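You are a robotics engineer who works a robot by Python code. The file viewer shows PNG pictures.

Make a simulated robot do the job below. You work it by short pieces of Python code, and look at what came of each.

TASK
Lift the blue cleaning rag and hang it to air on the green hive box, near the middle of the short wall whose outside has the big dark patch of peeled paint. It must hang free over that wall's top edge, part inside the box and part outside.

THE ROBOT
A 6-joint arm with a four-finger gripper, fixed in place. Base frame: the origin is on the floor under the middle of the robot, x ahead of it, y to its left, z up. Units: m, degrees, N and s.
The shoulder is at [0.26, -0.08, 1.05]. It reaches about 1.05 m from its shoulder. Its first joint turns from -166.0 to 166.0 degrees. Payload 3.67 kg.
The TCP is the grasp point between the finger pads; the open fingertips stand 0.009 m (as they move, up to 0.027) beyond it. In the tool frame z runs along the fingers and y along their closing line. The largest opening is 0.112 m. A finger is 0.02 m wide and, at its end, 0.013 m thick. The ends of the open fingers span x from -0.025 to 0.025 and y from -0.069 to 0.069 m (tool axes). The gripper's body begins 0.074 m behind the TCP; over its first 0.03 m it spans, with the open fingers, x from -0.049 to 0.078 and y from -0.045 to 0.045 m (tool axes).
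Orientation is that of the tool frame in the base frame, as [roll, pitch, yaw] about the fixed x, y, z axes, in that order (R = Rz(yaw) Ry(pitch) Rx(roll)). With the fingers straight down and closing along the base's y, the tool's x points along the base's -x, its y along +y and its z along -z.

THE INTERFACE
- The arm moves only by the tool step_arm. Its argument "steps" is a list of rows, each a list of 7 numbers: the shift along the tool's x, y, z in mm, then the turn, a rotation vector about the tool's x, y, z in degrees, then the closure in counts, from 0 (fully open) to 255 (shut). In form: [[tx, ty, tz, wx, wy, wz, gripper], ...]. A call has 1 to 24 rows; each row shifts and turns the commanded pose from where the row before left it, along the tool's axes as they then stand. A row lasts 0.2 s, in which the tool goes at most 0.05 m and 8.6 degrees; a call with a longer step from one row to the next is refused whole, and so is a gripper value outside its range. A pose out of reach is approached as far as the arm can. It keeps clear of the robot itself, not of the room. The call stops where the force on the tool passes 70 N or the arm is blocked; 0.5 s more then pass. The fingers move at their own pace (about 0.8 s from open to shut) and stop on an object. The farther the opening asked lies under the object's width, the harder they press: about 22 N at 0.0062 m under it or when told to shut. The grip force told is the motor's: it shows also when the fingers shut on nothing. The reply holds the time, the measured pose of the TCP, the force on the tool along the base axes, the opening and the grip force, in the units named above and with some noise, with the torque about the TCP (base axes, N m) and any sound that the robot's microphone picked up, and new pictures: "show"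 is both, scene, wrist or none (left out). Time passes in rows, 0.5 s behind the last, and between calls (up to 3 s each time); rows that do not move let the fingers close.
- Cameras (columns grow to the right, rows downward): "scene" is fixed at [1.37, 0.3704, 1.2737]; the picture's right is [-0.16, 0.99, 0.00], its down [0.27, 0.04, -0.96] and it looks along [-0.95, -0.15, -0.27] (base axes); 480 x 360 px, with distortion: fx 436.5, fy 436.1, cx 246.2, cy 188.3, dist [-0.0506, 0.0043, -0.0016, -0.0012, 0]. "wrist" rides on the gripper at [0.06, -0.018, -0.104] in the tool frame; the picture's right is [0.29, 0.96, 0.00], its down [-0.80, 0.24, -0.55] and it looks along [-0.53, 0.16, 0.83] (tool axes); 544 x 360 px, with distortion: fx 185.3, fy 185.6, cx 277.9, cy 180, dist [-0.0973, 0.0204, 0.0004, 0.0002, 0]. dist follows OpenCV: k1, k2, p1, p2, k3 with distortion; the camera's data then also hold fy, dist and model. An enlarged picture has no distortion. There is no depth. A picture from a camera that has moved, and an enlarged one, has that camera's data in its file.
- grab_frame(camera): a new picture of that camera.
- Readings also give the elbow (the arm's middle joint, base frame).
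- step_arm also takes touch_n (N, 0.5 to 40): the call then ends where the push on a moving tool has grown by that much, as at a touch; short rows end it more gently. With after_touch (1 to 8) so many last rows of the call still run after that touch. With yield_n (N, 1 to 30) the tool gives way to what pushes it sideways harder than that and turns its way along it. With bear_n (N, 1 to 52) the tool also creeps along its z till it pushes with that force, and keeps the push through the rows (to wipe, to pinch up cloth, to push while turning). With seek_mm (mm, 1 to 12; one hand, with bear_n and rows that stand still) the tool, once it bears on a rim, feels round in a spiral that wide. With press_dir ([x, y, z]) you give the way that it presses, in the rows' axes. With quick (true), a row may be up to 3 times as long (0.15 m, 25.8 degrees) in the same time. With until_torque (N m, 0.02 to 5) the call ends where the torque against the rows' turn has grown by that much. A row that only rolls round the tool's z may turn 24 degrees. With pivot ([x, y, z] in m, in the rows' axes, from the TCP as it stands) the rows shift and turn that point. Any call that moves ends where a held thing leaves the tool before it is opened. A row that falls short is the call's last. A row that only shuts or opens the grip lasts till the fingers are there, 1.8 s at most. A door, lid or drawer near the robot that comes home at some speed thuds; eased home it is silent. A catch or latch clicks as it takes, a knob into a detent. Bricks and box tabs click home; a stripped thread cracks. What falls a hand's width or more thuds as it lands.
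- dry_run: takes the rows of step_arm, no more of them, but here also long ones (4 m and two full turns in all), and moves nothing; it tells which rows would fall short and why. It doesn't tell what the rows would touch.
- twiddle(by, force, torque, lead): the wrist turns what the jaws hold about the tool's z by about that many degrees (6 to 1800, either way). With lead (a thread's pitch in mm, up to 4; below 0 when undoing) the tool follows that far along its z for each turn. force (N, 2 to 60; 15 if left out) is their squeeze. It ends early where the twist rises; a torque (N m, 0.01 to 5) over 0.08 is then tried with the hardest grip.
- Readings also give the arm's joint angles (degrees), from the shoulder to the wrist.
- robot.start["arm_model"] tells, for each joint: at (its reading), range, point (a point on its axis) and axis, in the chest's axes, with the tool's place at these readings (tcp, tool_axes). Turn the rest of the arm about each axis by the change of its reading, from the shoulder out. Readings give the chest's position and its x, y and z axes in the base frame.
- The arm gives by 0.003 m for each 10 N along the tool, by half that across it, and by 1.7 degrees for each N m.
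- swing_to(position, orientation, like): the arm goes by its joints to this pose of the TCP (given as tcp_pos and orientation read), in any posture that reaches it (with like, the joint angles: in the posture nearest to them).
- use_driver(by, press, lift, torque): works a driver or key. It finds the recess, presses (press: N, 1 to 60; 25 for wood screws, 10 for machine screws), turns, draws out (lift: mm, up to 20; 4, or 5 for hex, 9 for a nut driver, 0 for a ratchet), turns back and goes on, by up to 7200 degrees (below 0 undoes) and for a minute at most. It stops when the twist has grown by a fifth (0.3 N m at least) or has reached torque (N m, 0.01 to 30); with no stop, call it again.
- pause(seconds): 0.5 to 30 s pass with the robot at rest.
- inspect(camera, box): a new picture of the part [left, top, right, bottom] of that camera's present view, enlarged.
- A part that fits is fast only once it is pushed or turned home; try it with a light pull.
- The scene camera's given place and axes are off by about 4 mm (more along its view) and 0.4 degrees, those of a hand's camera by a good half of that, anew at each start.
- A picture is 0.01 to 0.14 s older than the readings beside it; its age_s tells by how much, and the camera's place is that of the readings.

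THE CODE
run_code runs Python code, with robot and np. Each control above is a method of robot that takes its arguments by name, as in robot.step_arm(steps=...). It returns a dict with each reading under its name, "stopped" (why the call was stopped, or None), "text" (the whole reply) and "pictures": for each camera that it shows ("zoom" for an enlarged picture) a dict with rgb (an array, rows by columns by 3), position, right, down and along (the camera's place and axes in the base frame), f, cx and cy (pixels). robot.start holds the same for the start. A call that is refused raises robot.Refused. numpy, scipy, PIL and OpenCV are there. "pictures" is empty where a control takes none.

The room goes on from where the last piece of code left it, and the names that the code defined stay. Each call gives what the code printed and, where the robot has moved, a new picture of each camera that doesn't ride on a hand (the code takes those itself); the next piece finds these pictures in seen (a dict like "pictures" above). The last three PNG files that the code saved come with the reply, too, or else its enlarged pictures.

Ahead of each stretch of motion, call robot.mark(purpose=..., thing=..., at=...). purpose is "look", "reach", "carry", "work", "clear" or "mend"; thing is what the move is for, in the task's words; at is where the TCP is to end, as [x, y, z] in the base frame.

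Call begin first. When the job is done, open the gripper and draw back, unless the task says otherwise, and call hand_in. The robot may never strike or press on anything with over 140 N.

Request:
begin()

```text
The code runs in /workdir/runs/start0.
clock: 0.0
tcp_pos: [0.469, 0.0058, 1.2728]
orientation: [180.0, -0.1, -180.0]
ft_force: [-0.5, -0.1, -0.5]
wrist_torque: [-0.01, 0.02, 0.0]
grip_width: 0.1121
grip_force: 0.1
joint angles: [-40.5, -27.2, 0.0, 113.3, 0.0, 93.9, 40.5]
elbow: [0.1396, -0.1837, 1.4447]
chest position: [0.2616, -0.0007, 1.0487]
chest axes: [[1.0, 0.0, -0.0011], [0.0, 1.0, 0.0004], [0.0011, -0.0004, 1.0]]
at 0 s; pictures: scene
```

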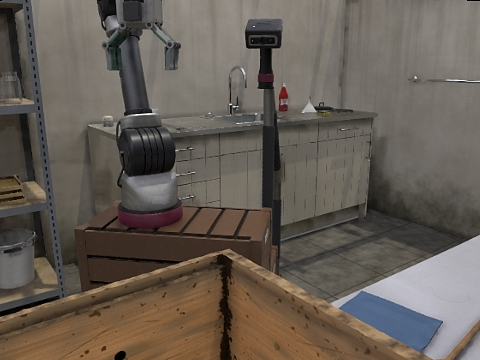

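```python
from PIL import Image
import cv2
print(robot.start.keys())
print(robot.start['arm_model'])
print(robot.start['text'])
def save(p,name,scale=2):
    im=Image.fromarray(np.asarray(p['rgb']).astype(np.uint8)); im=im.resize((im.width*scale,im.height*scale),Image.LANCZOS); im.save(name)
w=robot.grab_frame(camera='wrist'); s=robot.grab_frame(camera='scene')
W0=w['pictures']['wrist']; S0=s['pictures']['scene']
print({k:v for k,v in W0.items() if k!='rgb'})
print({k:v for k,v in S0.items() if k!='rgb'})
save(W0,'w0.png');save(S0,'s0.png')
```

```text
dict_keys(['stopped', 'text', 'clock', 'tcp_pos', 'orientation', 'ft_force', 'wrist_torque', 'grip_width', 'grip_force', 'joint angles', 'elbow', 'chest position', 'chest axes', 'pictures', 'arm_model'])
{'at': [-40.52, -27.2, 0.0, 113.27, -0.04, 93.94, 40.5], 'range': [[-164.0, 164.0], [-84.0, 118.0], [0.0, 0.0], [2.0, 147.0], [-164.0, 164.0], [-115.0, 115.0], [-172.0, 172.0]], 'point': [[-0.001, -0.0796, -0.1489], [-0.0011, -0.0796, 0.0011], [-0.0454, -0.1173, 0.1142], [-0.1218, -0.1822, 0.3964], [-0.0327, -0.106, 0.4447], [0.206, 0.0073, 0.4625], [0.2061, 0.0072, 0.3925]], 'axis': [[0.0011, -0.0004, -1.0], [-0.6497, 0.7602, -0.001], [0.0, 0.0, 0.0], [-0.6497, 0.7602, -0.001], [0.7584, 0.6482, 0.0692], [-0.6496, 0.7602, -0.0018], [0.0015, -0.001, -1.0]], 'slides': [False, False, False, False, False, False, False], 'tcp': [0.2064, 0.0071, 0.226], 'tool_axes': [[-1.0, -0.0002, -0.0015], [-0.0002, 1.0, -0.001], [0.0015, -0.001, -1.0]]}
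clock: 0.0
tcp_pos: [0.469, 0.0058, 1.2728]
orientation: [180.0, -0.1, -180.0]
ft_force: [-0.5, -0.1, -0.5]
wrist_torque: [-0.01, 0.02, 0.0]
grip_width: 0.1121
grip_force: 0.1
joint angles: [-40.5, -27.2, 0.0, 113.3, 0.0, 93.9, 40.5]
elbow: [0.1396, -0.1837, 1.4447]
chest position: [0.2616, -0.0007, 1.0487]
chest axes: [[1.0, 0.0, -0.0011], [0.0, 1.0, 0.0004], [0.0011, -0.0004, 1.0]]
{'position': array([ 0.4085, -0.0128,  1.3787]), 'right': array([-2.881e-01,  9.575e-01,  2.000e-04]), 'down': array([0.7976, 0.2399, 0.5534]), 'along': array([ 0.5299,  0.1596, -0.8329]), 'f': 185.3, 'cx': 277.9, 'cy': 180.0, 'fy': 185.6, 'dist': array([-0.0973,  0.0204,  0.0004,  0.0002,  0.    ]), 'model': 'radial', 'age_s': 0.095}
{'position': array([1.37  , 0.3704, 1.2737]), 'right': array([-0.1584,  0.9874,  0.    ]), 'down': array([ 0.2686,  0.0431, -0.9623]), 'along': array([-0.9501, -0.1525, -0.272 ]), 'f': 436.5, 'cx': 246.2, 'cy': 188.3, 'fy': 436.1, 'dist': array([-0.0506,  0.0043, -0.0016, -0.0012,  0.    ]), 'model': 'radial', 'age_s': 0.115}
at 0 s; pictures: w0.png, s0.png
```

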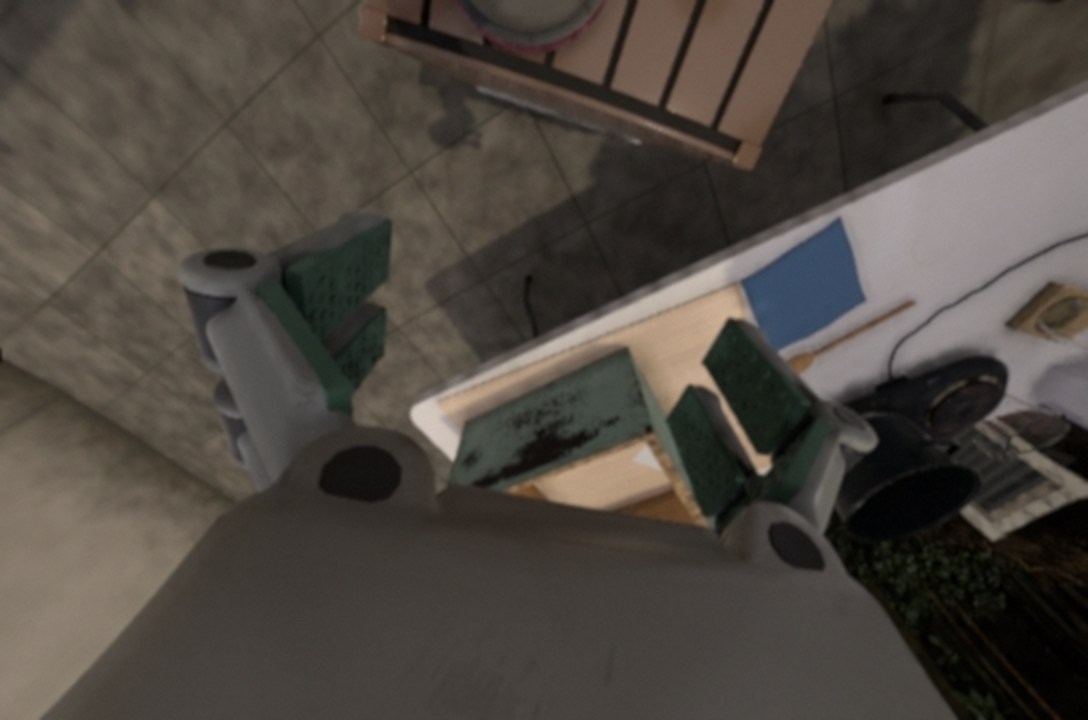

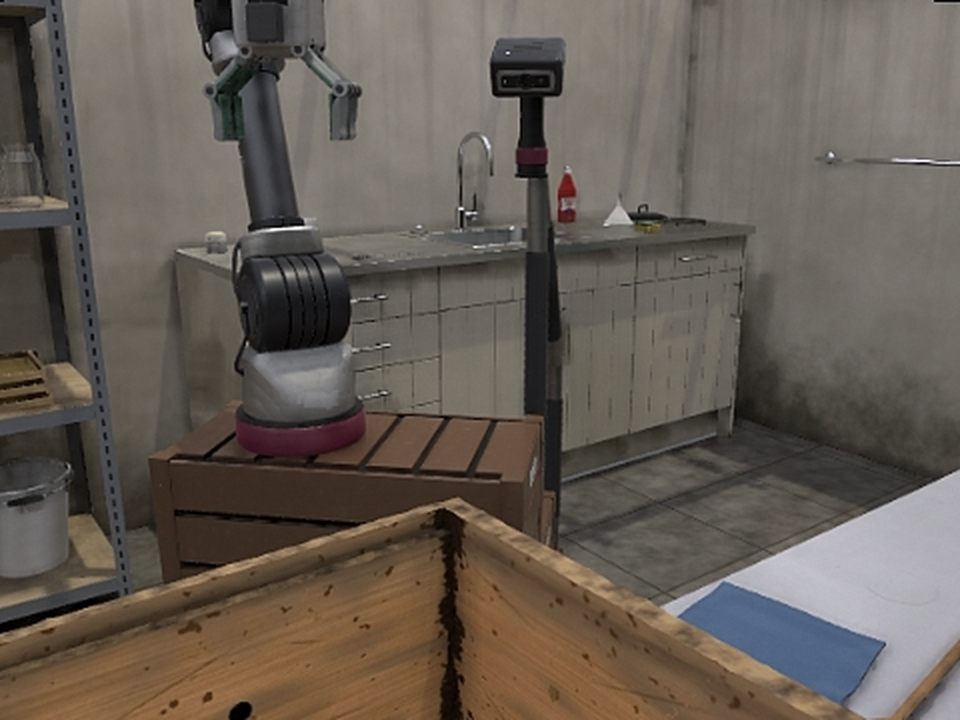

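```python
z1=robot.inspect(camera='wrist',box=[200,130,380,280])['pictures']['zoom']; save(z1,'z1.png',1)
z2=robot.inspect(camera='wrist',box=[340,80,480,200])['pictures']['zoom']; save(z2,'z2.png',1)
z3=robot.inspect(camera='scene',box=[310,240,480,360])['pictures']['zoom']; save(z3,'z3.png',1)
for z in (z1,z2,z3): print(z['rgb'].shape,{k:v for k,v in z.items() if k!='rgb'})
```

```text
(358, 544, 3) {'position': array([ 0.4085, -0.0128,  1.3787]), 'right': array([-2.881e-01,  9.575e-01,  2.000e-04]), 'down': array([0.7976, 0.2399, 0.5534]), 'along': array([ 0.5299,  0.1596, -0.8329]), 'f': 421.6, 'cx': 241.7, 'cy': 117.9, 'age_s': 0.095}
(358, 544, 3) {'position': array([ 0.4085, -0.0128,  1.3787]), 'right': array([-2.881e-01,  9.575e-01,  2.000e-04]), 'down': array([0.7976, 0.2399, 0.5534]), 'along': array([ 0.5299,  0.1596, -0.8329]), 'f': 493.8, 'cx': -114.6, 'cy': 299.7, 'age_s': 0.095}
(358, 480, 3) {'position': array([1.37  , 0.3704, 1.2737]), 'right': array([-0.1584,  0.9874,  0.    ]), 'down': array([ 0.2686,  0.0431, -0.9623]), 'along': array([-0.9501, -0.1525, -0.272 ]), 'f': 1189.6, 'cx': -174.5, 'cy': -132.3, 'age_s': 0.115}
at 0 s; pictures: z1.png, z2.png, z3.png
```

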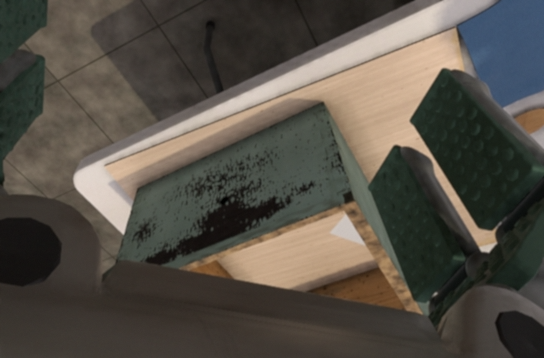

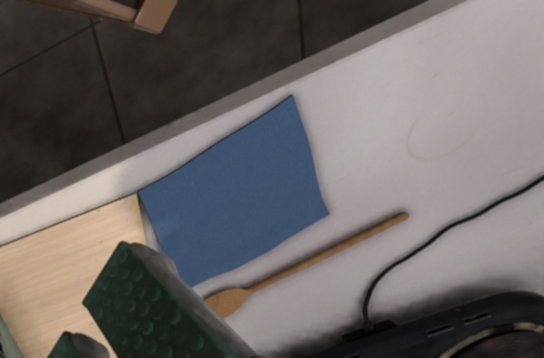

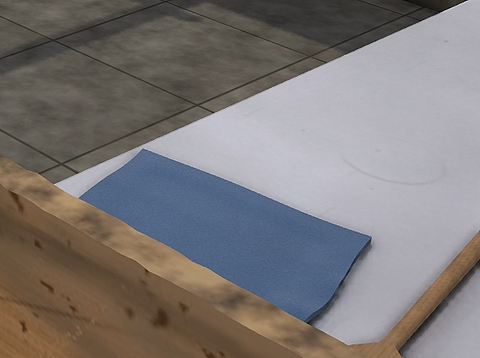

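```python
def ray(p,u,v):
    f=p['f'];fy=p.get('fy',f)
    if 'dist' in p:
        K=np.array([[f,0,p['cx']],[0,fy,p['cy']],[0,0,1]])
        x,y=cv2.undistortPointsIter(np.array([[[u,v]]],float),K,np.array(p['dist'],float),None,None,(3,100,1e-9))[0,0]
    else: x=(u-p['cx'])/f;y=(v-p['cy'])/fy
    d=np.array(p['along'])+x*np.array(p['right'])+y*np.array(p['down'])
    return np.array(p['position'],float),d/np.linalg.norm(d)
def tri(*rs):
    A=np.zeros((3,3));b=np.zeros(3)
    for o,d in rs:
        M=np.eye(3)-np.outer(d,d);A+=M;b+=M@o
    X=np.linalg.solve(A,b)
    return X.round(4),[round(float(np.linalg.norm(np.cross(X-o,d))),4) for o,d in rs]
def onz(r,z):
    o,d=r;return (o+d*(z-o[2])/d[2]).round(4)
def proj(p,X):
    X=np.atleast_2d(np.array(X,float))-np.array(p['position'])
    c=np.stack([X@np.array(p['right']),X@np.array(p['down']),X@np.array(p['along'])],1)
    K=np.array([[p['f'],0,p['cx']],[0,p.get('fy',p['f']),p['cy']],[0,0,1]])
    return cv2.projectPoints(c,np.zeros(3),np.zeros(3),K,np.array(p.get('dist',np.zeros(5)),float))[0][:,0]
print(tri(ray(z2,292,95),ray(z3,143,149)))
print(tri(ray(z2,329,213),ray(z3,371,237)))
print(tri(ray(z1,354,201),ray(S0,229,249)))
z4=robot.inspect(camera='scene',box=[170,230,290,320])['pictures']['zoom']; save(z4,'z4.png',2)
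z5=robot.inspect(camera='wrist',box=[280,165,380,265])['pictures']['zoom']; save(z5,'z5.png',2)
z6=robot.inspect(camera='wrist',box=[200,165,300,265])['pictures']['zoom']; save(z6,'z6.png',2)
```

```text
(array([0.3853, 0.4976, 0.7428]), [0.0018, 0.0018])
(array([0.498 , 0.6601, 0.7419]), [0.0024, 0.0024])
(array([0.737 , 0.2386, 0.989 ]), [0.0024, 0.0024])
at 0 s; pictures: z4.png, z5.png, z6.png
```

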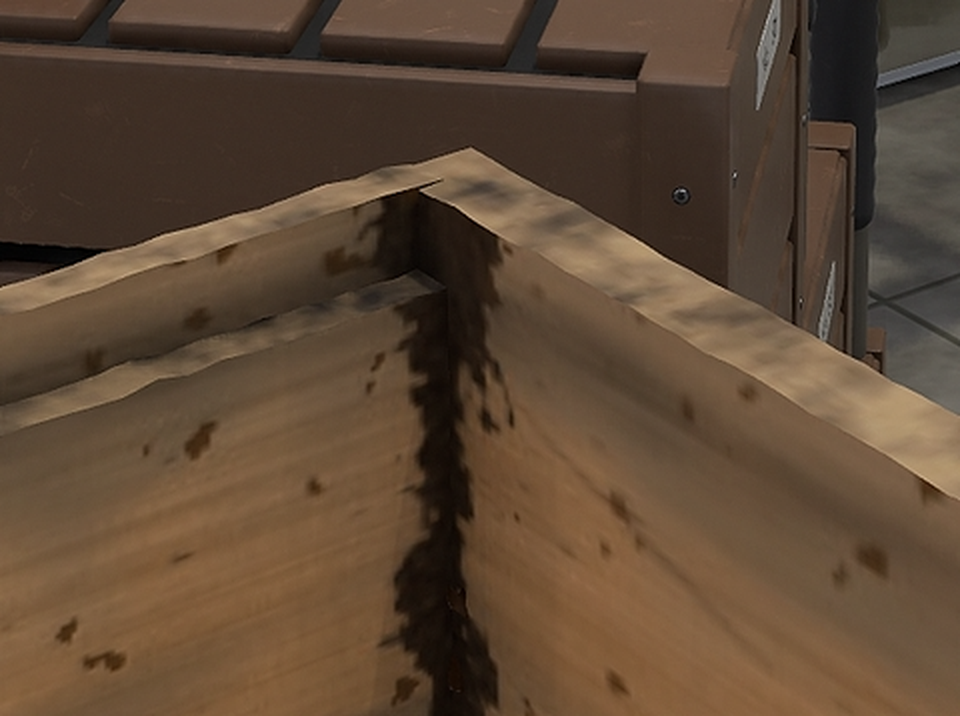

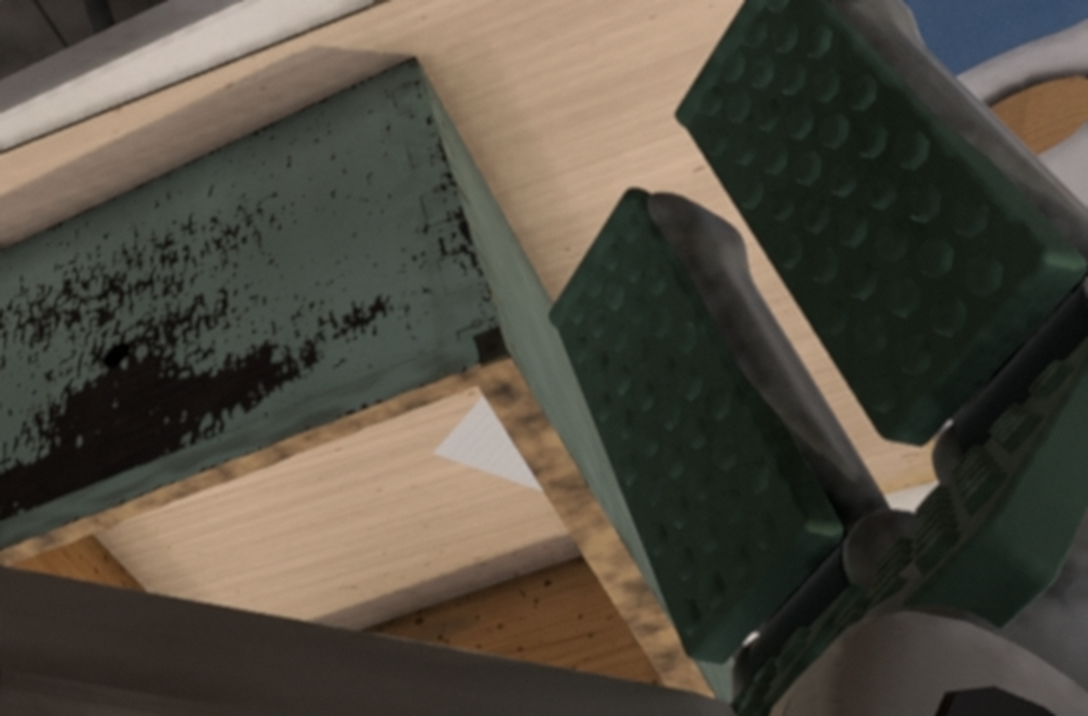

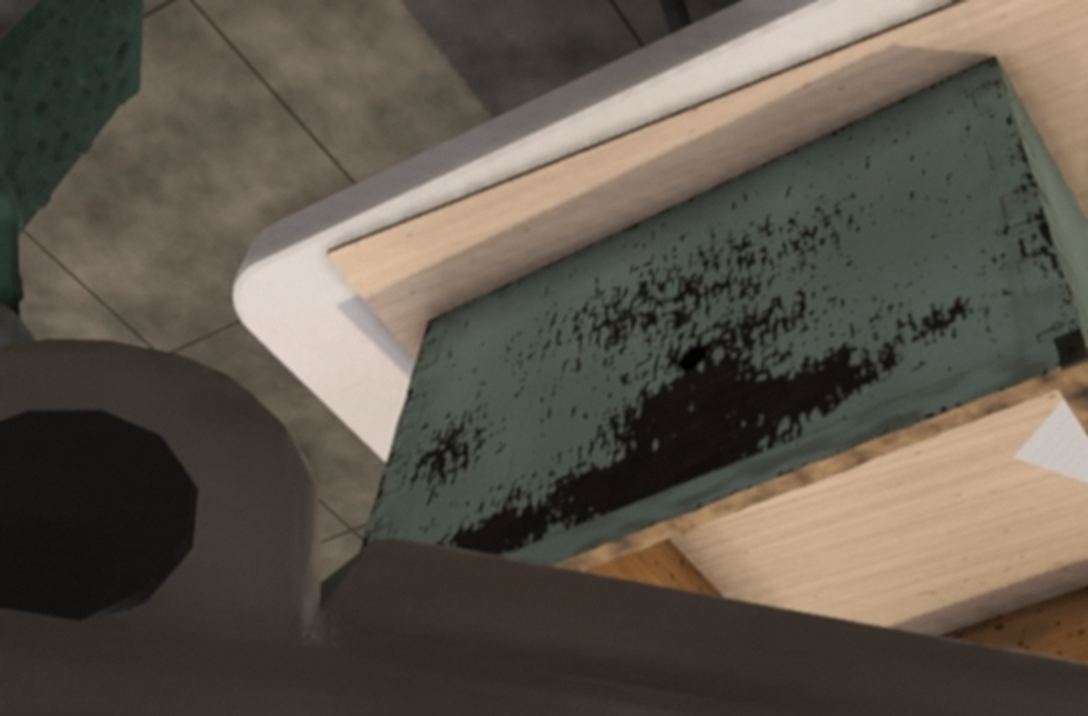

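```python
C,_=tri(ray(z5,512/2,357/2),ray(z4,471/2,148/2));print('top corner',C,_)
zt=C[2]
print('scene outer top edge',onz(ray(z4,0,288/2),zt), onz(ray(S0,0,318),zt))
print('scene long wall outer',onz(ray(z4,959/2,414/2),zt),onz(ray(S0,430,358),zt))
print('wrist top edge',onz(ray(z6,557/2,564/2),zt),onz(ray(z5,0,551/2),zt),onz(ray(z5,725/2,698/2),zt))
for z in (0.74,0.745,0.75,0.76):
    a=onz(ray(z5,416/2,58/2),z);b=onz(ray(z6,430/2,320/2),z)
    print(z,'bottom corners',a,b,np.linalg.norm(a-b), 'far inner bottom',onz(ray(z5,365/2,630/2),z),onz(ray(z5,582/2,557/2),z))
print('rag',[onz(ray(z2,*q),0.742) for q in [(292,95),(329,213),(192,286),(138,192)]])
print('spoon',[onz(ray(z2,*q),0.745) for q in [(408,214),(245,293),(210,300)]])
print('board',[onz(ray(z2,*q),0.745) for q in [(137,194),(146,243),(0,246)]])
print('table edge',[onz(ray(z2,*q),0.74) for q in [(0,215),(465,0)]], onz(ray(z3,55,184),.74),onz(ray(z3,465,2),.74))
```

```text
top corner [0.7364 0.2392 0.9896] [0.0014, 0.0014]
scene outer top edge [0.8118 0.1664 0.9896] [0.979  0.0146 0.9896]
scene long wall outer [0.8325 0.3454 0.9896] [0.9742 0.4958 0.9896]
wrist top edge [0.9329 0.0511 0.9896] [0.9247 0.058  0.9896] [0.9335 0.4546 0.9896]
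0.74 bottom corners [0.7406 0.2391 0.74  ] [ 1.0411 -0.0437  0.74  ] 0.41264523503852546 far inner bottom [1.2691 0.4165 0.74  ] [1.1307 0.5454 0.74  ]
0.745 bottom corners [0.738  0.2372 0.745 ] [ 1.0362 -0.0435  0.745 ] 0.4095311099293923 far inner bottom [1.2624 0.4131 0.745 ] [1.1251 0.541  0.745 ]
0.75 bottom corners [0.7354 0.2352 0.75  ] [ 1.0312 -0.0432  0.75  ] 0.40620709004152045 far inner bottom [1.2556 0.4098 0.75  ] [1.1194 0.5367 0.75  ]
0.76 bottom corners [0.7302 0.2312 0.76  ] [ 1.0213 -0.0427  0.76  ] 0.3997004128093941 far inner bottom [1.2422 0.403  0.76  ] [1.1081 0.5279 0.76  ]
rag [array([0.3857, 0.4959, 0.742 ]), array([0.4982, 0.6566, 0.742 ]), array([0.6554, 0.5483, 0.742 ]), array([0.5478, 0.3859, 0.742 ])]
spoon [array([0.4676, 0.7591, 0.745 ]), array([0.6417, 0.631 , 0.745 ]), array([0.6681, 0.588 , 0.745 ])]
board [array([0.55  , 0.3843, 0.745 ]), array([0.6109, 0.4378, 0.745 ]), array([0.6755, 0.2396, 0.745 ])]
table edge [array([0.6331, 0.2217, 0.74  ]), array([0.2487, 0.6091, 0.74  ])] [0.4507 0.4204 0.74  ] [-0.039   0.9076  0.74  ]
at 0 s; pictures: none, as the robot has not moved
```

```python
from scipy.spatial.transform import Rotation as Rot, Slerp
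from scipy.interpolate import CubicSpline
def Rof(r): return Rot.from_euler('xyz',r['orientation'],degrees=True)
def Rdown(ydeg,tilt=0):
    a=np.radians(ydeg);y=np.array([np.cos(a),np.sin(a),0]);z=np.array([0,0,-1.]);x=np.cross(y,z)
    return Rot.from_matrix(np.stack([x,y,z],1))*Rot.from_euler('x',tilt,degrees=True)
def rows_from(p0,R0,poses):
    rows=[];p=np.array(p0,float);R=R0
    for q,Q,g in poses:
        t=R.inv().apply(np.array(q)-p)*1000;w=(R.inv()*Q).as_rotvec(degrees=True)
        rows.append([*map(float,t),*map(float,w),float(round(g))]);p=np.array(q,float);R=Q
    return rows
def path(pts,R0,R1,g0,g1,n,ease=True):
    pts=np.array(pts,float);d=np.r_[0,np.cumsum(np.linalg.norm(np.diff(pts,axis=0),axis=1))]
    cs=CubicSpline(d/d[-1],pts,bc_type='natural');sl=Slerp([0,1],Rot.concatenate([R0,R1]))
    v=np.minimum(np.minimum(np.arange(1,n+1),np.arange(n,0,-1)),3.) if ease else np.ones(n)
    s=np.clip(np.cumsum(v)/v.sum(),0,1)
    return [(cs(t),sl(t),g0+(g1-g0)*t) for t in s]
def brief(r): print({k:r.get(k) for k in ('stopped','clock','tcp_pos','orientation','ft_force','grip_width','grip_force','joint angles')})
print('mixer base',[onz(ray(W0,*q),0.74) for q in [(430,197),(460,187),(490,179)]],'bowl',[onz(ray(W0,*q),0.95) for q in [(425,258),(460,233)]])
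A,B,Cc,D=[onz(ray(z2,*q),0.742) for q in [(292,95),(329,213),(192,286),(138,192)]]
u=((B-A)+(Cc-D));u/=np.linalg.norm(u);ang=np.degrees(np.arctan2(u[1],u[0]));print(u,ang)
G=(B+Cc)/2-0.036*u;print(G)
r=robot.start
pre=np.array([G[0],G[1],0.85])
poses=path([r['tcp_pos'],[0.52,0.36,1.07],pre],Rof(r),Rdown(ang),0,150,21)
rows=rows_from(r['tcp_pos'],Rof(r),poses)
print(max(np.linalg.norm(x[:3]) for x in rows))
print(robot.dry_run(steps=rows)['text'])
z7=robot.inspect(camera='wrist',box=[400,140,544,290])['pictures']['zoom']; save(z7,'z7.png',2)
z8=robot.inspect(camera='scene',box=[380,300,460,360])['pictures']['zoom']; save(z8,'z8.png',2)
```

```text
mixer base [array([0.6999, 0.8249, 0.74  ]), array([0.6081, 0.9309, 0.74  ]), array([0.5281, 1.0416, 0.74  ])] bowl [array([0.8831, 0.7881, 0.95  ]), array([0.7132, 0.8116, 0.95  ])]
[0.56299548 0.82645997 0.        ] 55.736790548069685
[0.55653216 0.57269744 0.742     ]
38.36923848835591
every row is in reach
at 0 s; pictures: scene, z7.png, z8.png
```

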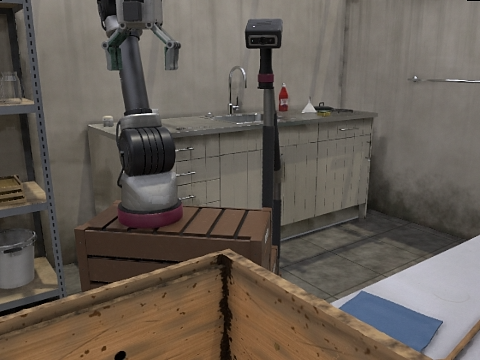

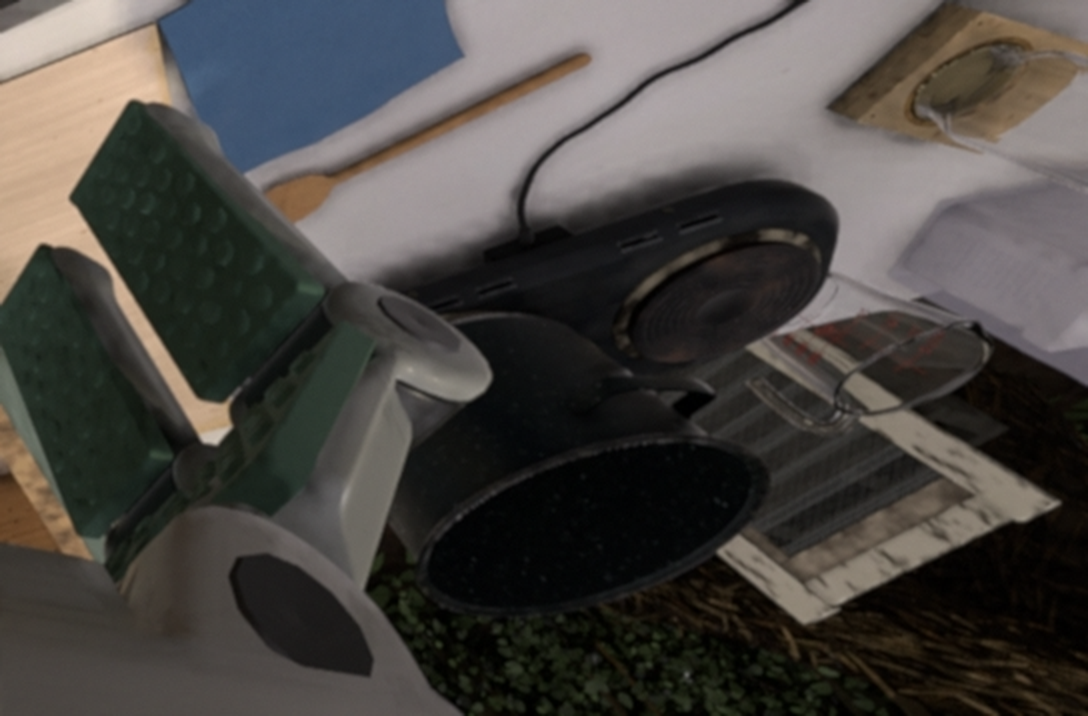

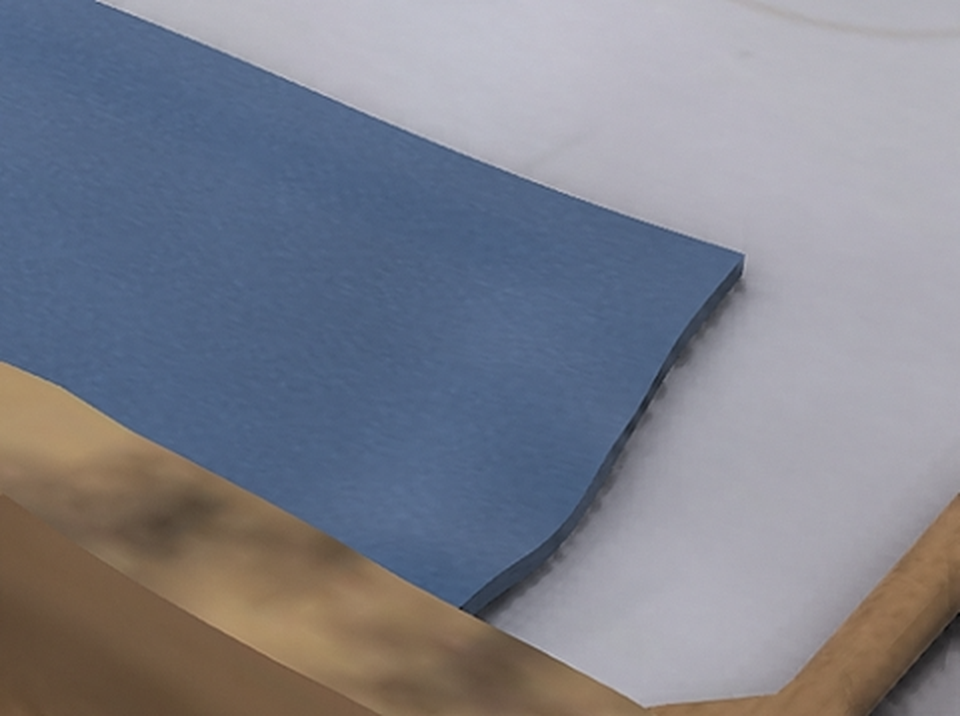

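```python
robot.mark(purpose='reach',thing='blue cleaning rag',at=[float(G[0]),float(G[1]),0.765])
pre=np.array([G[0],G[1],0.825])
poses=path([r['tcp_pos'],[0.525,0.37,1.08],pre],Rof(r),Rdown(ang),0,150,20)
rows=rows_from(r['tcp_pos'],Rof(r),poses)
print(max(np.linalg.norm(x[:3]) for x in rows))
r=robot.step_arm(steps=rows,show='both');brief(r)
W1=r['pictures']['wrist'];save(W1,'w1.png')
z9=robot.inspect(camera='scene',box=[320,220,480,360])['pictures']['zoom']; save(z9,'z9.png',2)
```

```text
42.40113776629718
{'stopped': None, 'clock': 5.3, 'tcp_pos': [0.5587, 0.5713, 0.8252], 'orientation': [-179.9, 0.1, 145.9], 'ft_force': [0.6, 0.4, -0.1], 'grip_width': 0.046, 'grip_force': 0.0, 'joint angles': [-71.0, 57.5, 0.0, 67.0, -0.1, 55.6, 105.0]}
at 5 s; pictures: scene, w1.png, z9.png
```

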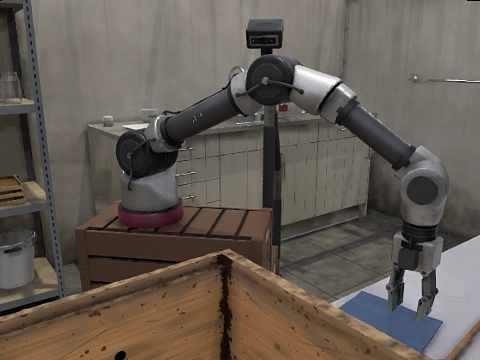

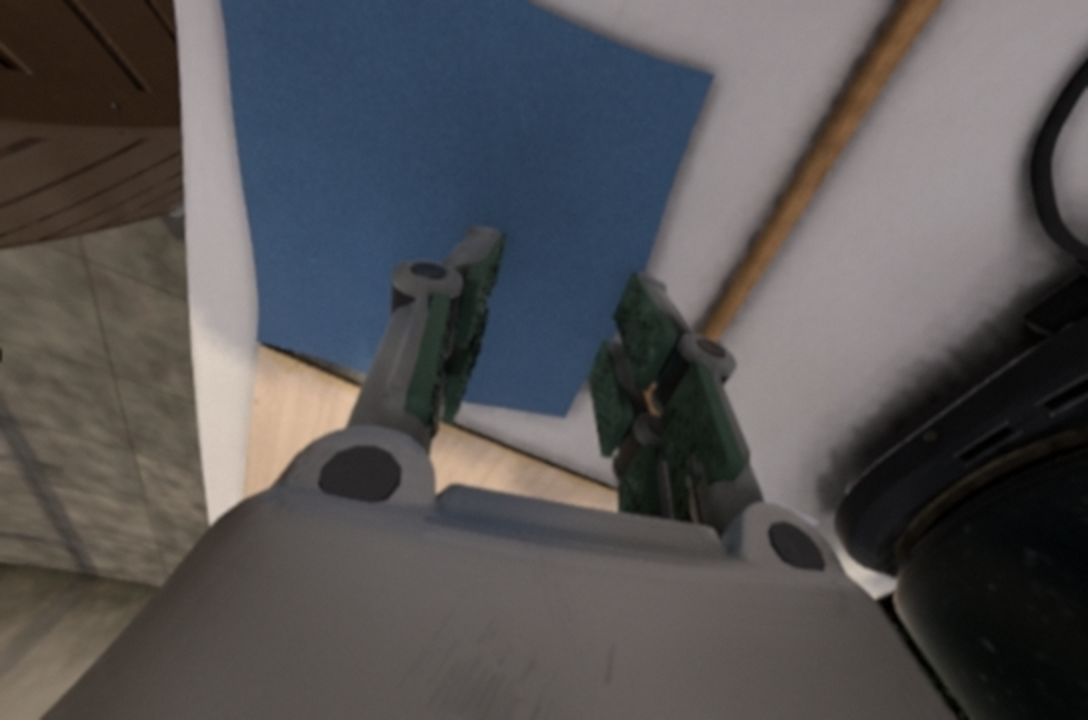

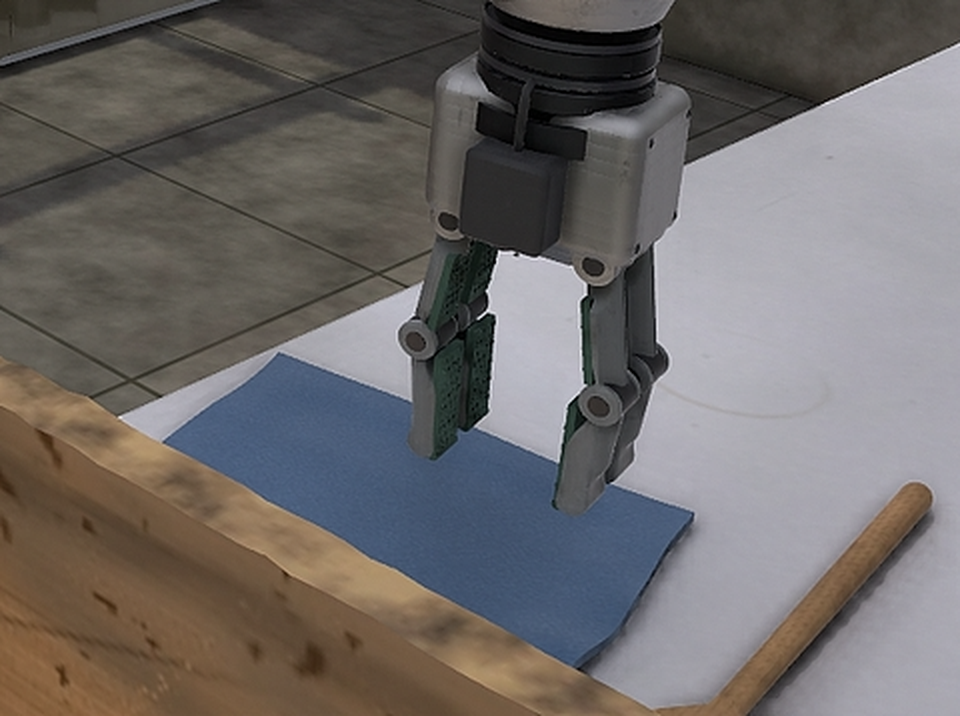

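```python
print('B',tri(ray(W1,713/2,74/2),ray(z3,371,237),ray(z2,329,213)))
print('C',tri(ray(W1,566/2,416/2),ray(z2,192,286)))
print('D',tri(ray(W1,258/2,341/2),ray(z2,138,192)))
p=np.array(r['tcp_pos']);R=Rof(r)
for q in [(713,74),(690,140),(665,215),(645,268),(590,372),(566,416),(258,341),(240,170),(222,0)]:
    X=onz(ray(W1,q[0]/2,q[1]/2),0.743);print(q,X,R.inv().apply(X-p).round(4))
print('tip',R.inv().apply(tri(ray(W1,505/2,236/2),ray(z9,488/2,413/2))[0]-p))
```

```text
B (array([0.4987, 0.6594, 0.7423]), [0.001, 0.0027, 0.0022])
C (array([0.6561, 0.5462, 0.747 ]), [0.0027, 0.0027])
D (array([0.5474, 0.3831, 0.7466]), [0.0007, 0.0007])
(713, 74) [0.4995 0.6585 0.743 ] [0.0981 0.0392 0.082 ]
(690, 140) [0.5222 0.6454 0.743 ] [0.0719 0.041  0.082 ]
(665, 215) [0.552  0.6291 0.743 ] [0.0381 0.0442 0.0821]
(645, 268) [0.5761 0.6147 0.743 ] [0.0101 0.0458 0.0821]
(590, 372) [0.6324 0.5703 0.743 ] [-0.0614  0.0406  0.0822]
(566, 416) [0.663  0.5458 0.743 ] [-0.1005  0.0375  0.0823]
(258, 341) [0.5491 0.3789 0.743 ] [-0.0998 -0.1646  0.0827]
(240, 170) [0.4668 0.4392 0.743 ] [ 0.0022 -0.1608  0.0825]
(222, 0) [0.4145 0.477  0.743 ] [ 0.0667 -0.1588  0.0824]
tip [ 0.02259185 -0.0231949   0.02440113]
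at 5 s; pictures: none, as the robot has not moved
```

```python
robot.mark(purpose='reach',thing='blue cleaning rag',at=[0.560,0.573,0.767])
r=robot.step_arm(steps=[[0,1,16,0,0,0,150],[0,1,18,0,0,0,150],[0,0,10,0,0,0,150]]);brief(r)
r=robot.step_arm(steps=[[0,0,2.5,0,0,0,150]]*10,touch_n=3,show='both');brief(r);print(r['text'])
W2=r['pictures']['wrist'];save(W2,'w2.png')
z9=robot.inspect(camera='scene',box=[360,270,480,360])['pictures']['zoom']; save(z9,'z9.png',2)
```

```text
{'stopped': None, 'clock': 6.2, 'tcp_pos': [0.5585, 0.5735, 0.7802], 'orientation': [-179.8, 0.1, 145.9], 'ft_force': [-0.2, -0.1, 0.5], 'grip_width': 0.046, 'grip_force': 0.1, 'joint angles': [-71.1, 61.6, 0.0, 66.0, -0.1, 52.6, 105.1]}
{'stopped': "stopped in row 7: the force on the tool changed by as much as was asked; the commanded pose now lies on the row's line, as far along as the tool got", 'clock': 8.0, 'tcp_pos': [0.5591, 0.5741, 0.7711], 'orientation': [-179.9, 0.1, 145.9], 'ft_force': [-0.1, 0.2, 2.2], 'grip_width': 0.046, 'grip_force': 0.0, 'joint angles': [-71.1, 62.3, 0.0, 66.0, -0.1, 51.7, 105.1]}
clock: 8.0
tcp_pos: [0.5591, 0.5741, 0.7711]
orientation: [-179.9, 0.1, 145.9]
ft_force: [-0.1, 0.2, 2.2]
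wrist_torque: [0.03, -0.01, -0.01]
grip_width: 0.046
grip_force: 0.0
joint angles: [-71.1, 62.3, 0.0, 66.0, -0.1, 51.7, 105.1]
elbow: [0.3858, 0.2929, 1.2101]
joints allow a turn about the tool's z of: [60.0, -270.0]
chest position: [0.2624, 0.0015, 1.0494]
chest axes: [[1.0, 0.0, -0.0013], [0.0, 1.0, -0.0015], [0.0013, 0.0015, 1.0]]
stopped in row 7: the force on the tool changed by as much as was asked; the commanded pose now lies on the row's line, as far along as the tool got
at 8 s; pictures: scene, w2.png, z9.png
```

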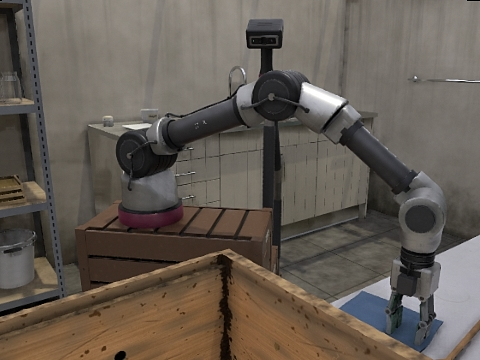

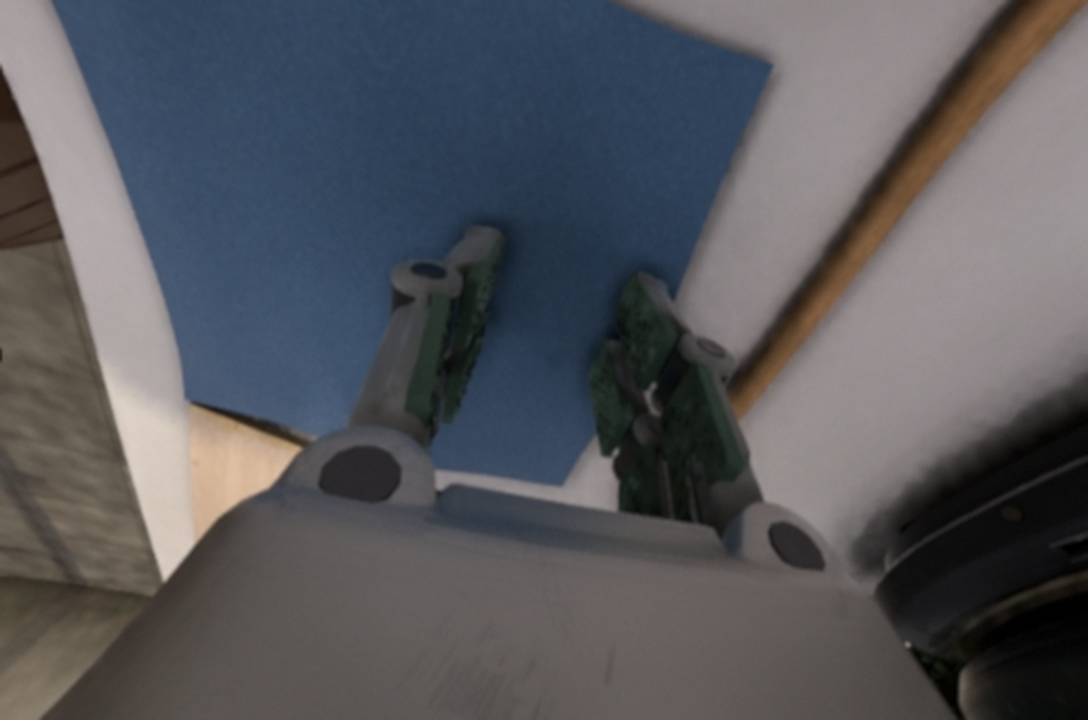

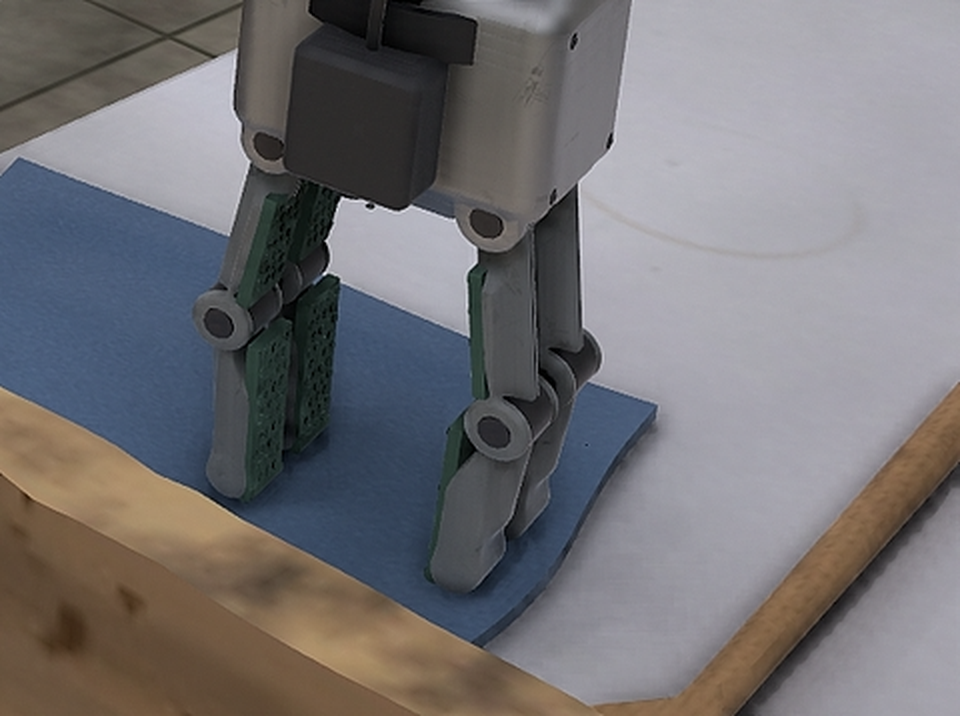

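```python
robot.mark(purpose='reach',thing='blue cleaning rag',at=[0.559,0.574,0.770])
r=robot.step_arm(steps=[[0,0,0,0,0,0,150]]*2+[[0,0,0,0,0,0,255]]*4,bear_n=6,show='both');brief(r);print(r['text'])
W3=r['pictures']['wrist'];save(W3,'w3.png')
z9=robot.inspect(camera='scene',box=[340,260,480,360])['pictures']['zoom']; save(z9,'z9.png',2)
```

```text
{'stopped': None, 'clock': 11.0, 'tcp_pos': [0.5589, 0.5746, 0.7708], 'orientation': [179.6, 0.1, 145.8], 'ft_force': [0.3, 0.0, 6.7], 'grip_width': 0.0052, 'grip_force': 14.9, 'joint angles': [-71.1, 62.2, 0.0, 66.4, -0.2, 51.1, 105.4]}
clock: 11.0
tcp_pos: [0.5589, 0.5746, 0.7708]
orientation: [179.6, 0.1, 145.8]
ft_force: [0.3, 0.0, 6.7]
mean force: [-0.11, -0.42, 5.44]
wrist_torque: [0.09, 0.08, -0.02]
grip_width: 0.0052
grip_force: 14.9
joint angles: [-71.1, 62.2, 0.0, 66.4, -0.2, 51.1, 105.4]
elbow: [0.3858, 0.2929, 1.2101]
joints allow a turn about the tool's z of: [60.0, -270.0]
chest position: [0.2623, 0.0013, 1.0494]
chest axes: [[1.0, 0.0, -0.0012], [0.0, 1.0, -0.0014], [0.0012, 0.0014, 1.0]]
at 11 s; pictures: scene, w3.png, z9.png
```

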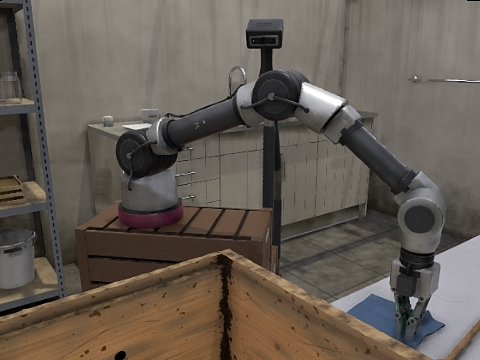

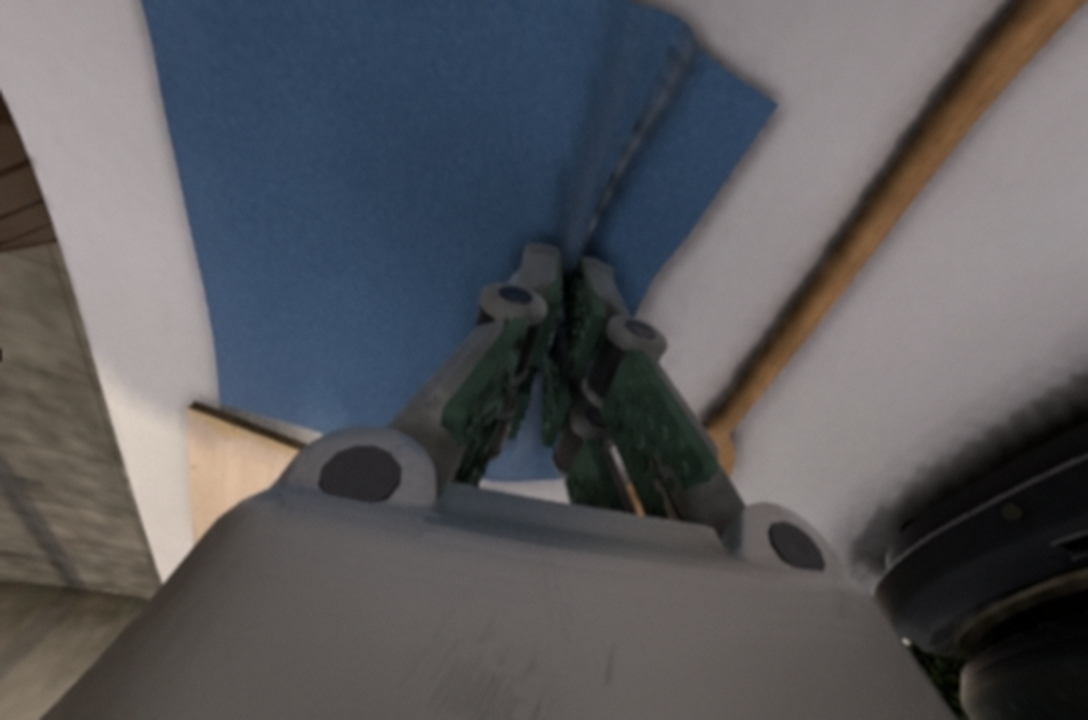

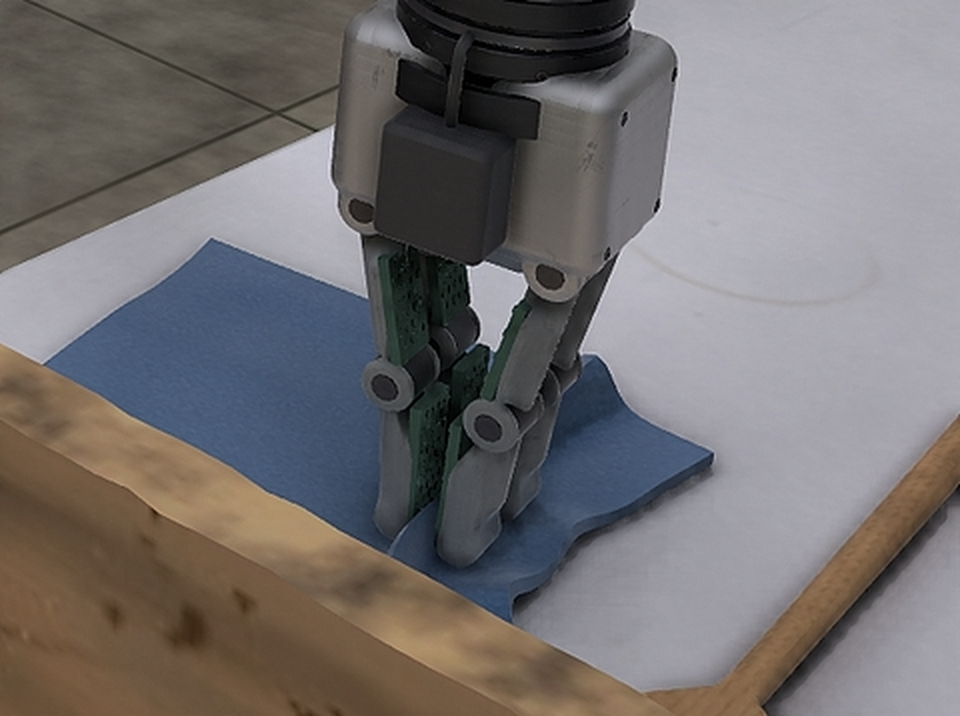

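```python
robot.mark(purpose='carry',thing='blue cleaning rag',at=[0.56,0.40,1.07])
p=np.array(r['tcp_pos'])
poses=path([p,p+[-0.008,-0.015,0.06],[0.535,0.50,0.96],[0.56,0.40,1.07]],Rof(r),Rdown(51),255,255,15)
rows=rows_from(p,Rof(r),poses);print(max(np.linalg.norm(x[:3]) for x in rows))
r=robot.step_arm(steps=rows,show='both');brief(r)
W4=r['pictures']['wrist'];save(W4,'w4.png')
z10=robot.inspect(camera='scene',box=[240,130,440,280])['pictures']['zoom']; save(z10,'z10.png',2)
```

```text
27.82473596779558
{'stopped': None, 'clock': 14.5, 'tcp_pos': [0.5601, 0.4002, 1.0714], 'orientation': [-179.6, -0.1, 141.0], 'ft_force': [0.1, 0.0, -0.1], 'grip_width': 0.0052, 'grip_force': 15.2, 'joint angles': [-65.0, 22.9, 0.0, 91.0, 0.2, 66.4, 103.9]}
at 15 s; pictures: scene, w4.png, z10.png
```

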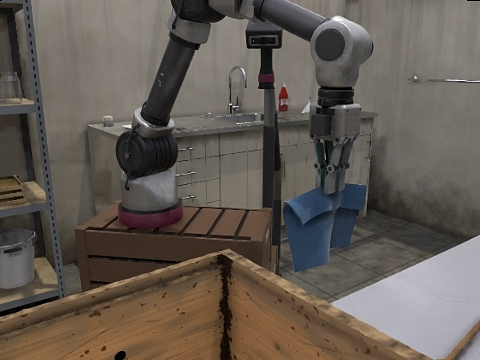

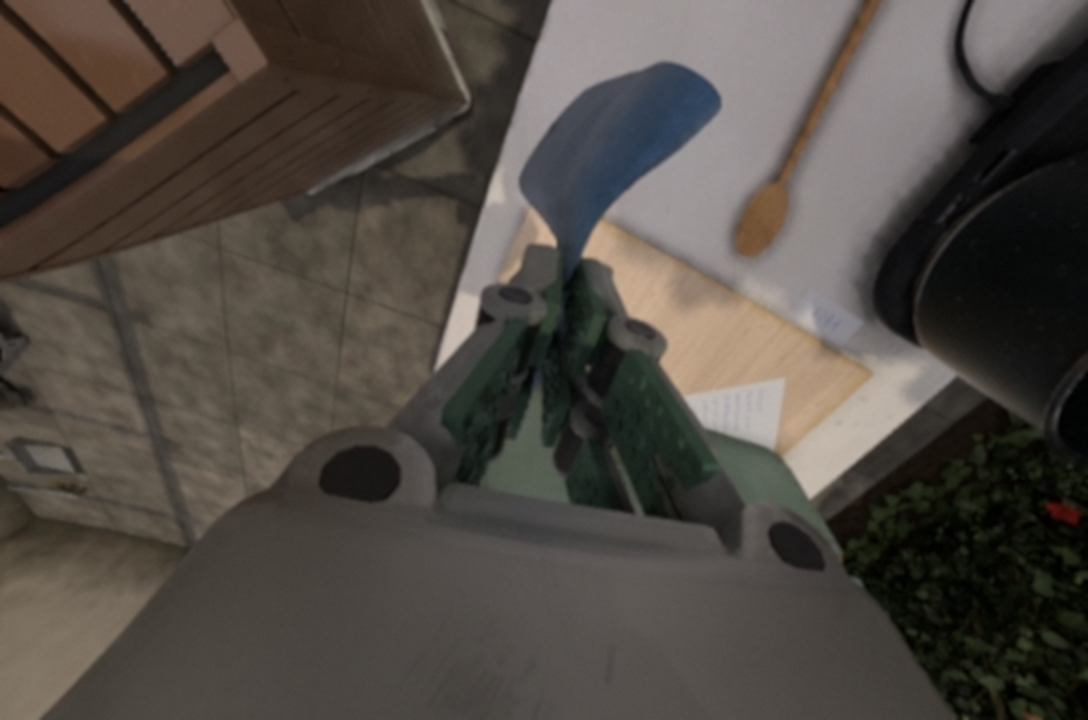

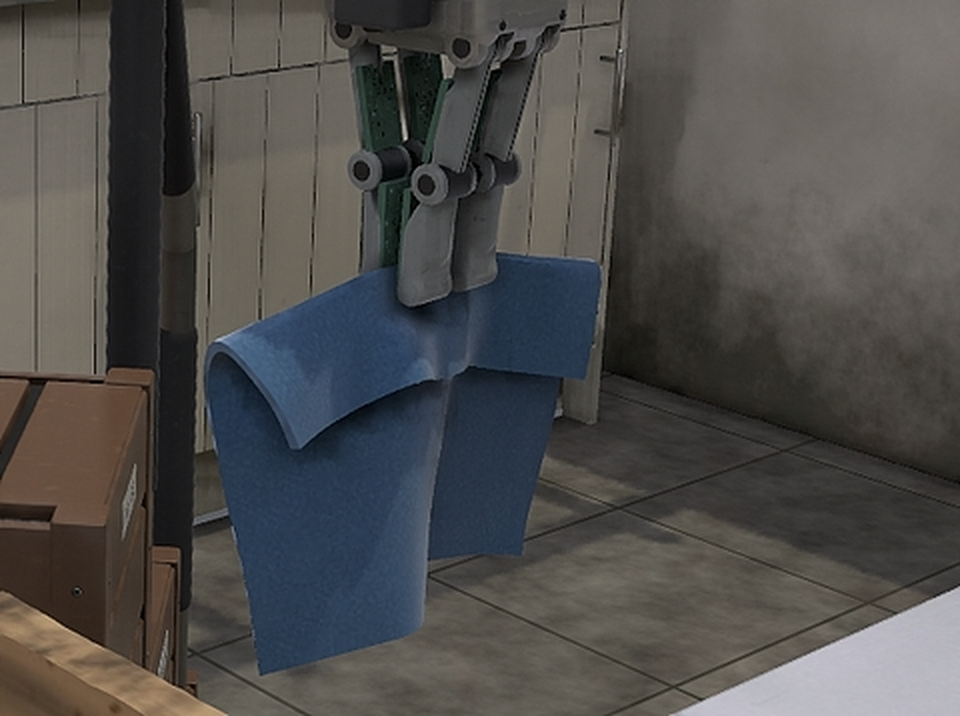

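```python
def onplane(rr,p0,n):
    o,d=rr;return o+d*((np.array(p0)-o)@n)/(d@n)
p=np.array(r['tcp_pos']);R=Rof(r);yt=R.apply([0,1,0])
for nm,q,off in [('tip',(410,305),0.005),('foldtop',(398,265),0),('botnear',(260,675),0),('botmid',(422,630),0.02),('botfar',(523,555),0),('foldnear',(215,340),0),('foldfar',(599,263),0),('flapmid',(445,378),0.015),('flapnear',(298,449),0.02)]:
    X=onplane(ray(z10,q[0]/2,q[1]/2),p+off*yt,yt);print(nm,X.round(3),R.inv().apply(X-p).round(3))
E=np.array([1.036,-0.0435,zt]);t=(E-C)/np.linalg.norm(E-C);n=np.array([-t[1],t[0],0]);M=(C+E)/2
print(M,t,n,np.degrees(np.arctan2(n[1],n[0])))
print('hole',onplane(ray(z6,692/2,358/2),M,n),onplane(ray(S0,120,355.5),M+0.019*n,n))
print('proj mid',proj(S0,[M,M+0.1*t,M-0.1*t,M+0.02*n-[0,0,0.1]]))
```

```text
tip [0.574 0.395 1.041] [-0.014  0.005  0.03 ]
foldtop [0.573 0.389 1.057] [-0.017  0.     0.014]
botnear [0.629 0.343 0.903] [-0.09  -0.     0.168]
botmid [0.582 0.406 0.905] [-0.014  0.02   0.166]
botfar [0.493 0.453 0.903] [0.085 0.    0.168]
foldnear [0.655 0.323 1.048] [-0.122 -0.     0.023]
foldfar [0.461 0.48  1.031] [0.127 0.    0.04 ]
flapmid [0.571 0.41  1.01 ] [-0.002  0.015  0.061]
flapnear [0.647 0.355 1.005] [-0.097  0.02   0.066]
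[0.8862  0.09785 0.9896 ] [ 0.72732277 -0.68629555  0.        ] [0.68629555 0.72732277 0.        ] 46.6624196066385
hole [0.8835114  0.10038694 0.88614998] [0.89330082 0.11727293 0.88854787]
proj mid [[102.04711294 286.66569655]
 [ 21.71839381 310.31244205]
 [168.87805084 266.78212299]
 [114.48997633 357.46167291]]
at 15 s; pictures: none, as the robot has not moved
```

```python
M=np.array([0.885,0.099,zt])
def Wp(tt,nn,h): return M+tt*t+nn*n+np.array([0,0,h+0.028])  # h: fingertips above the rim
Rw=Rdown(46.7)
robot.mark(purpose='carry',thing='blue cleaning rag',at=[float(x) for x in Wp(0,0.053,-0.005)])
p=np.array(r['tcp_pos'])
poses=path([p,Wp(-0.30,-0.058,0.054),Wp(-0.13,-0.075,0.053),Wp(-0.03,-0.06,0.052),Wp(0,-0.035,0.052)],Rof(r),Rw,255,255,17)
rows=rows_from(p,Rof(r),poses);print(max(np.linalg.norm(x[:3]) for x in rows))
d=robot.dry_run(steps=rows)['text'];print(d)
if 'every row' in d:
    r=robot.step_arm(steps=rows,show='both');brief(r)
    W5=r['pictures']['wrist'];save(W5,'w5.png')
    z11=robot.inspect(camera='scene',box=[0,170,250,360])['pictures']['zoom']; save(z11,'z11.png',2)
```

```text
32.40249143052404
every row is in reach
{'stopped': None, 'clock': 19.2, 'tcp_pos': [0.8599, 0.0755, 1.0688], 'orientation': [179.8, 0.1, 137.0], 'ft_force': [0.7, -0.1, -0.6], 'grip_width': 0.0052, 'grip_force': 15.2, 'joint angles': [-21.0, 29.8, 0.0, 80.4, -0.2, 69.6, 64.2]}
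at 20 s; pictures: scene, w5.png, z11.png
```

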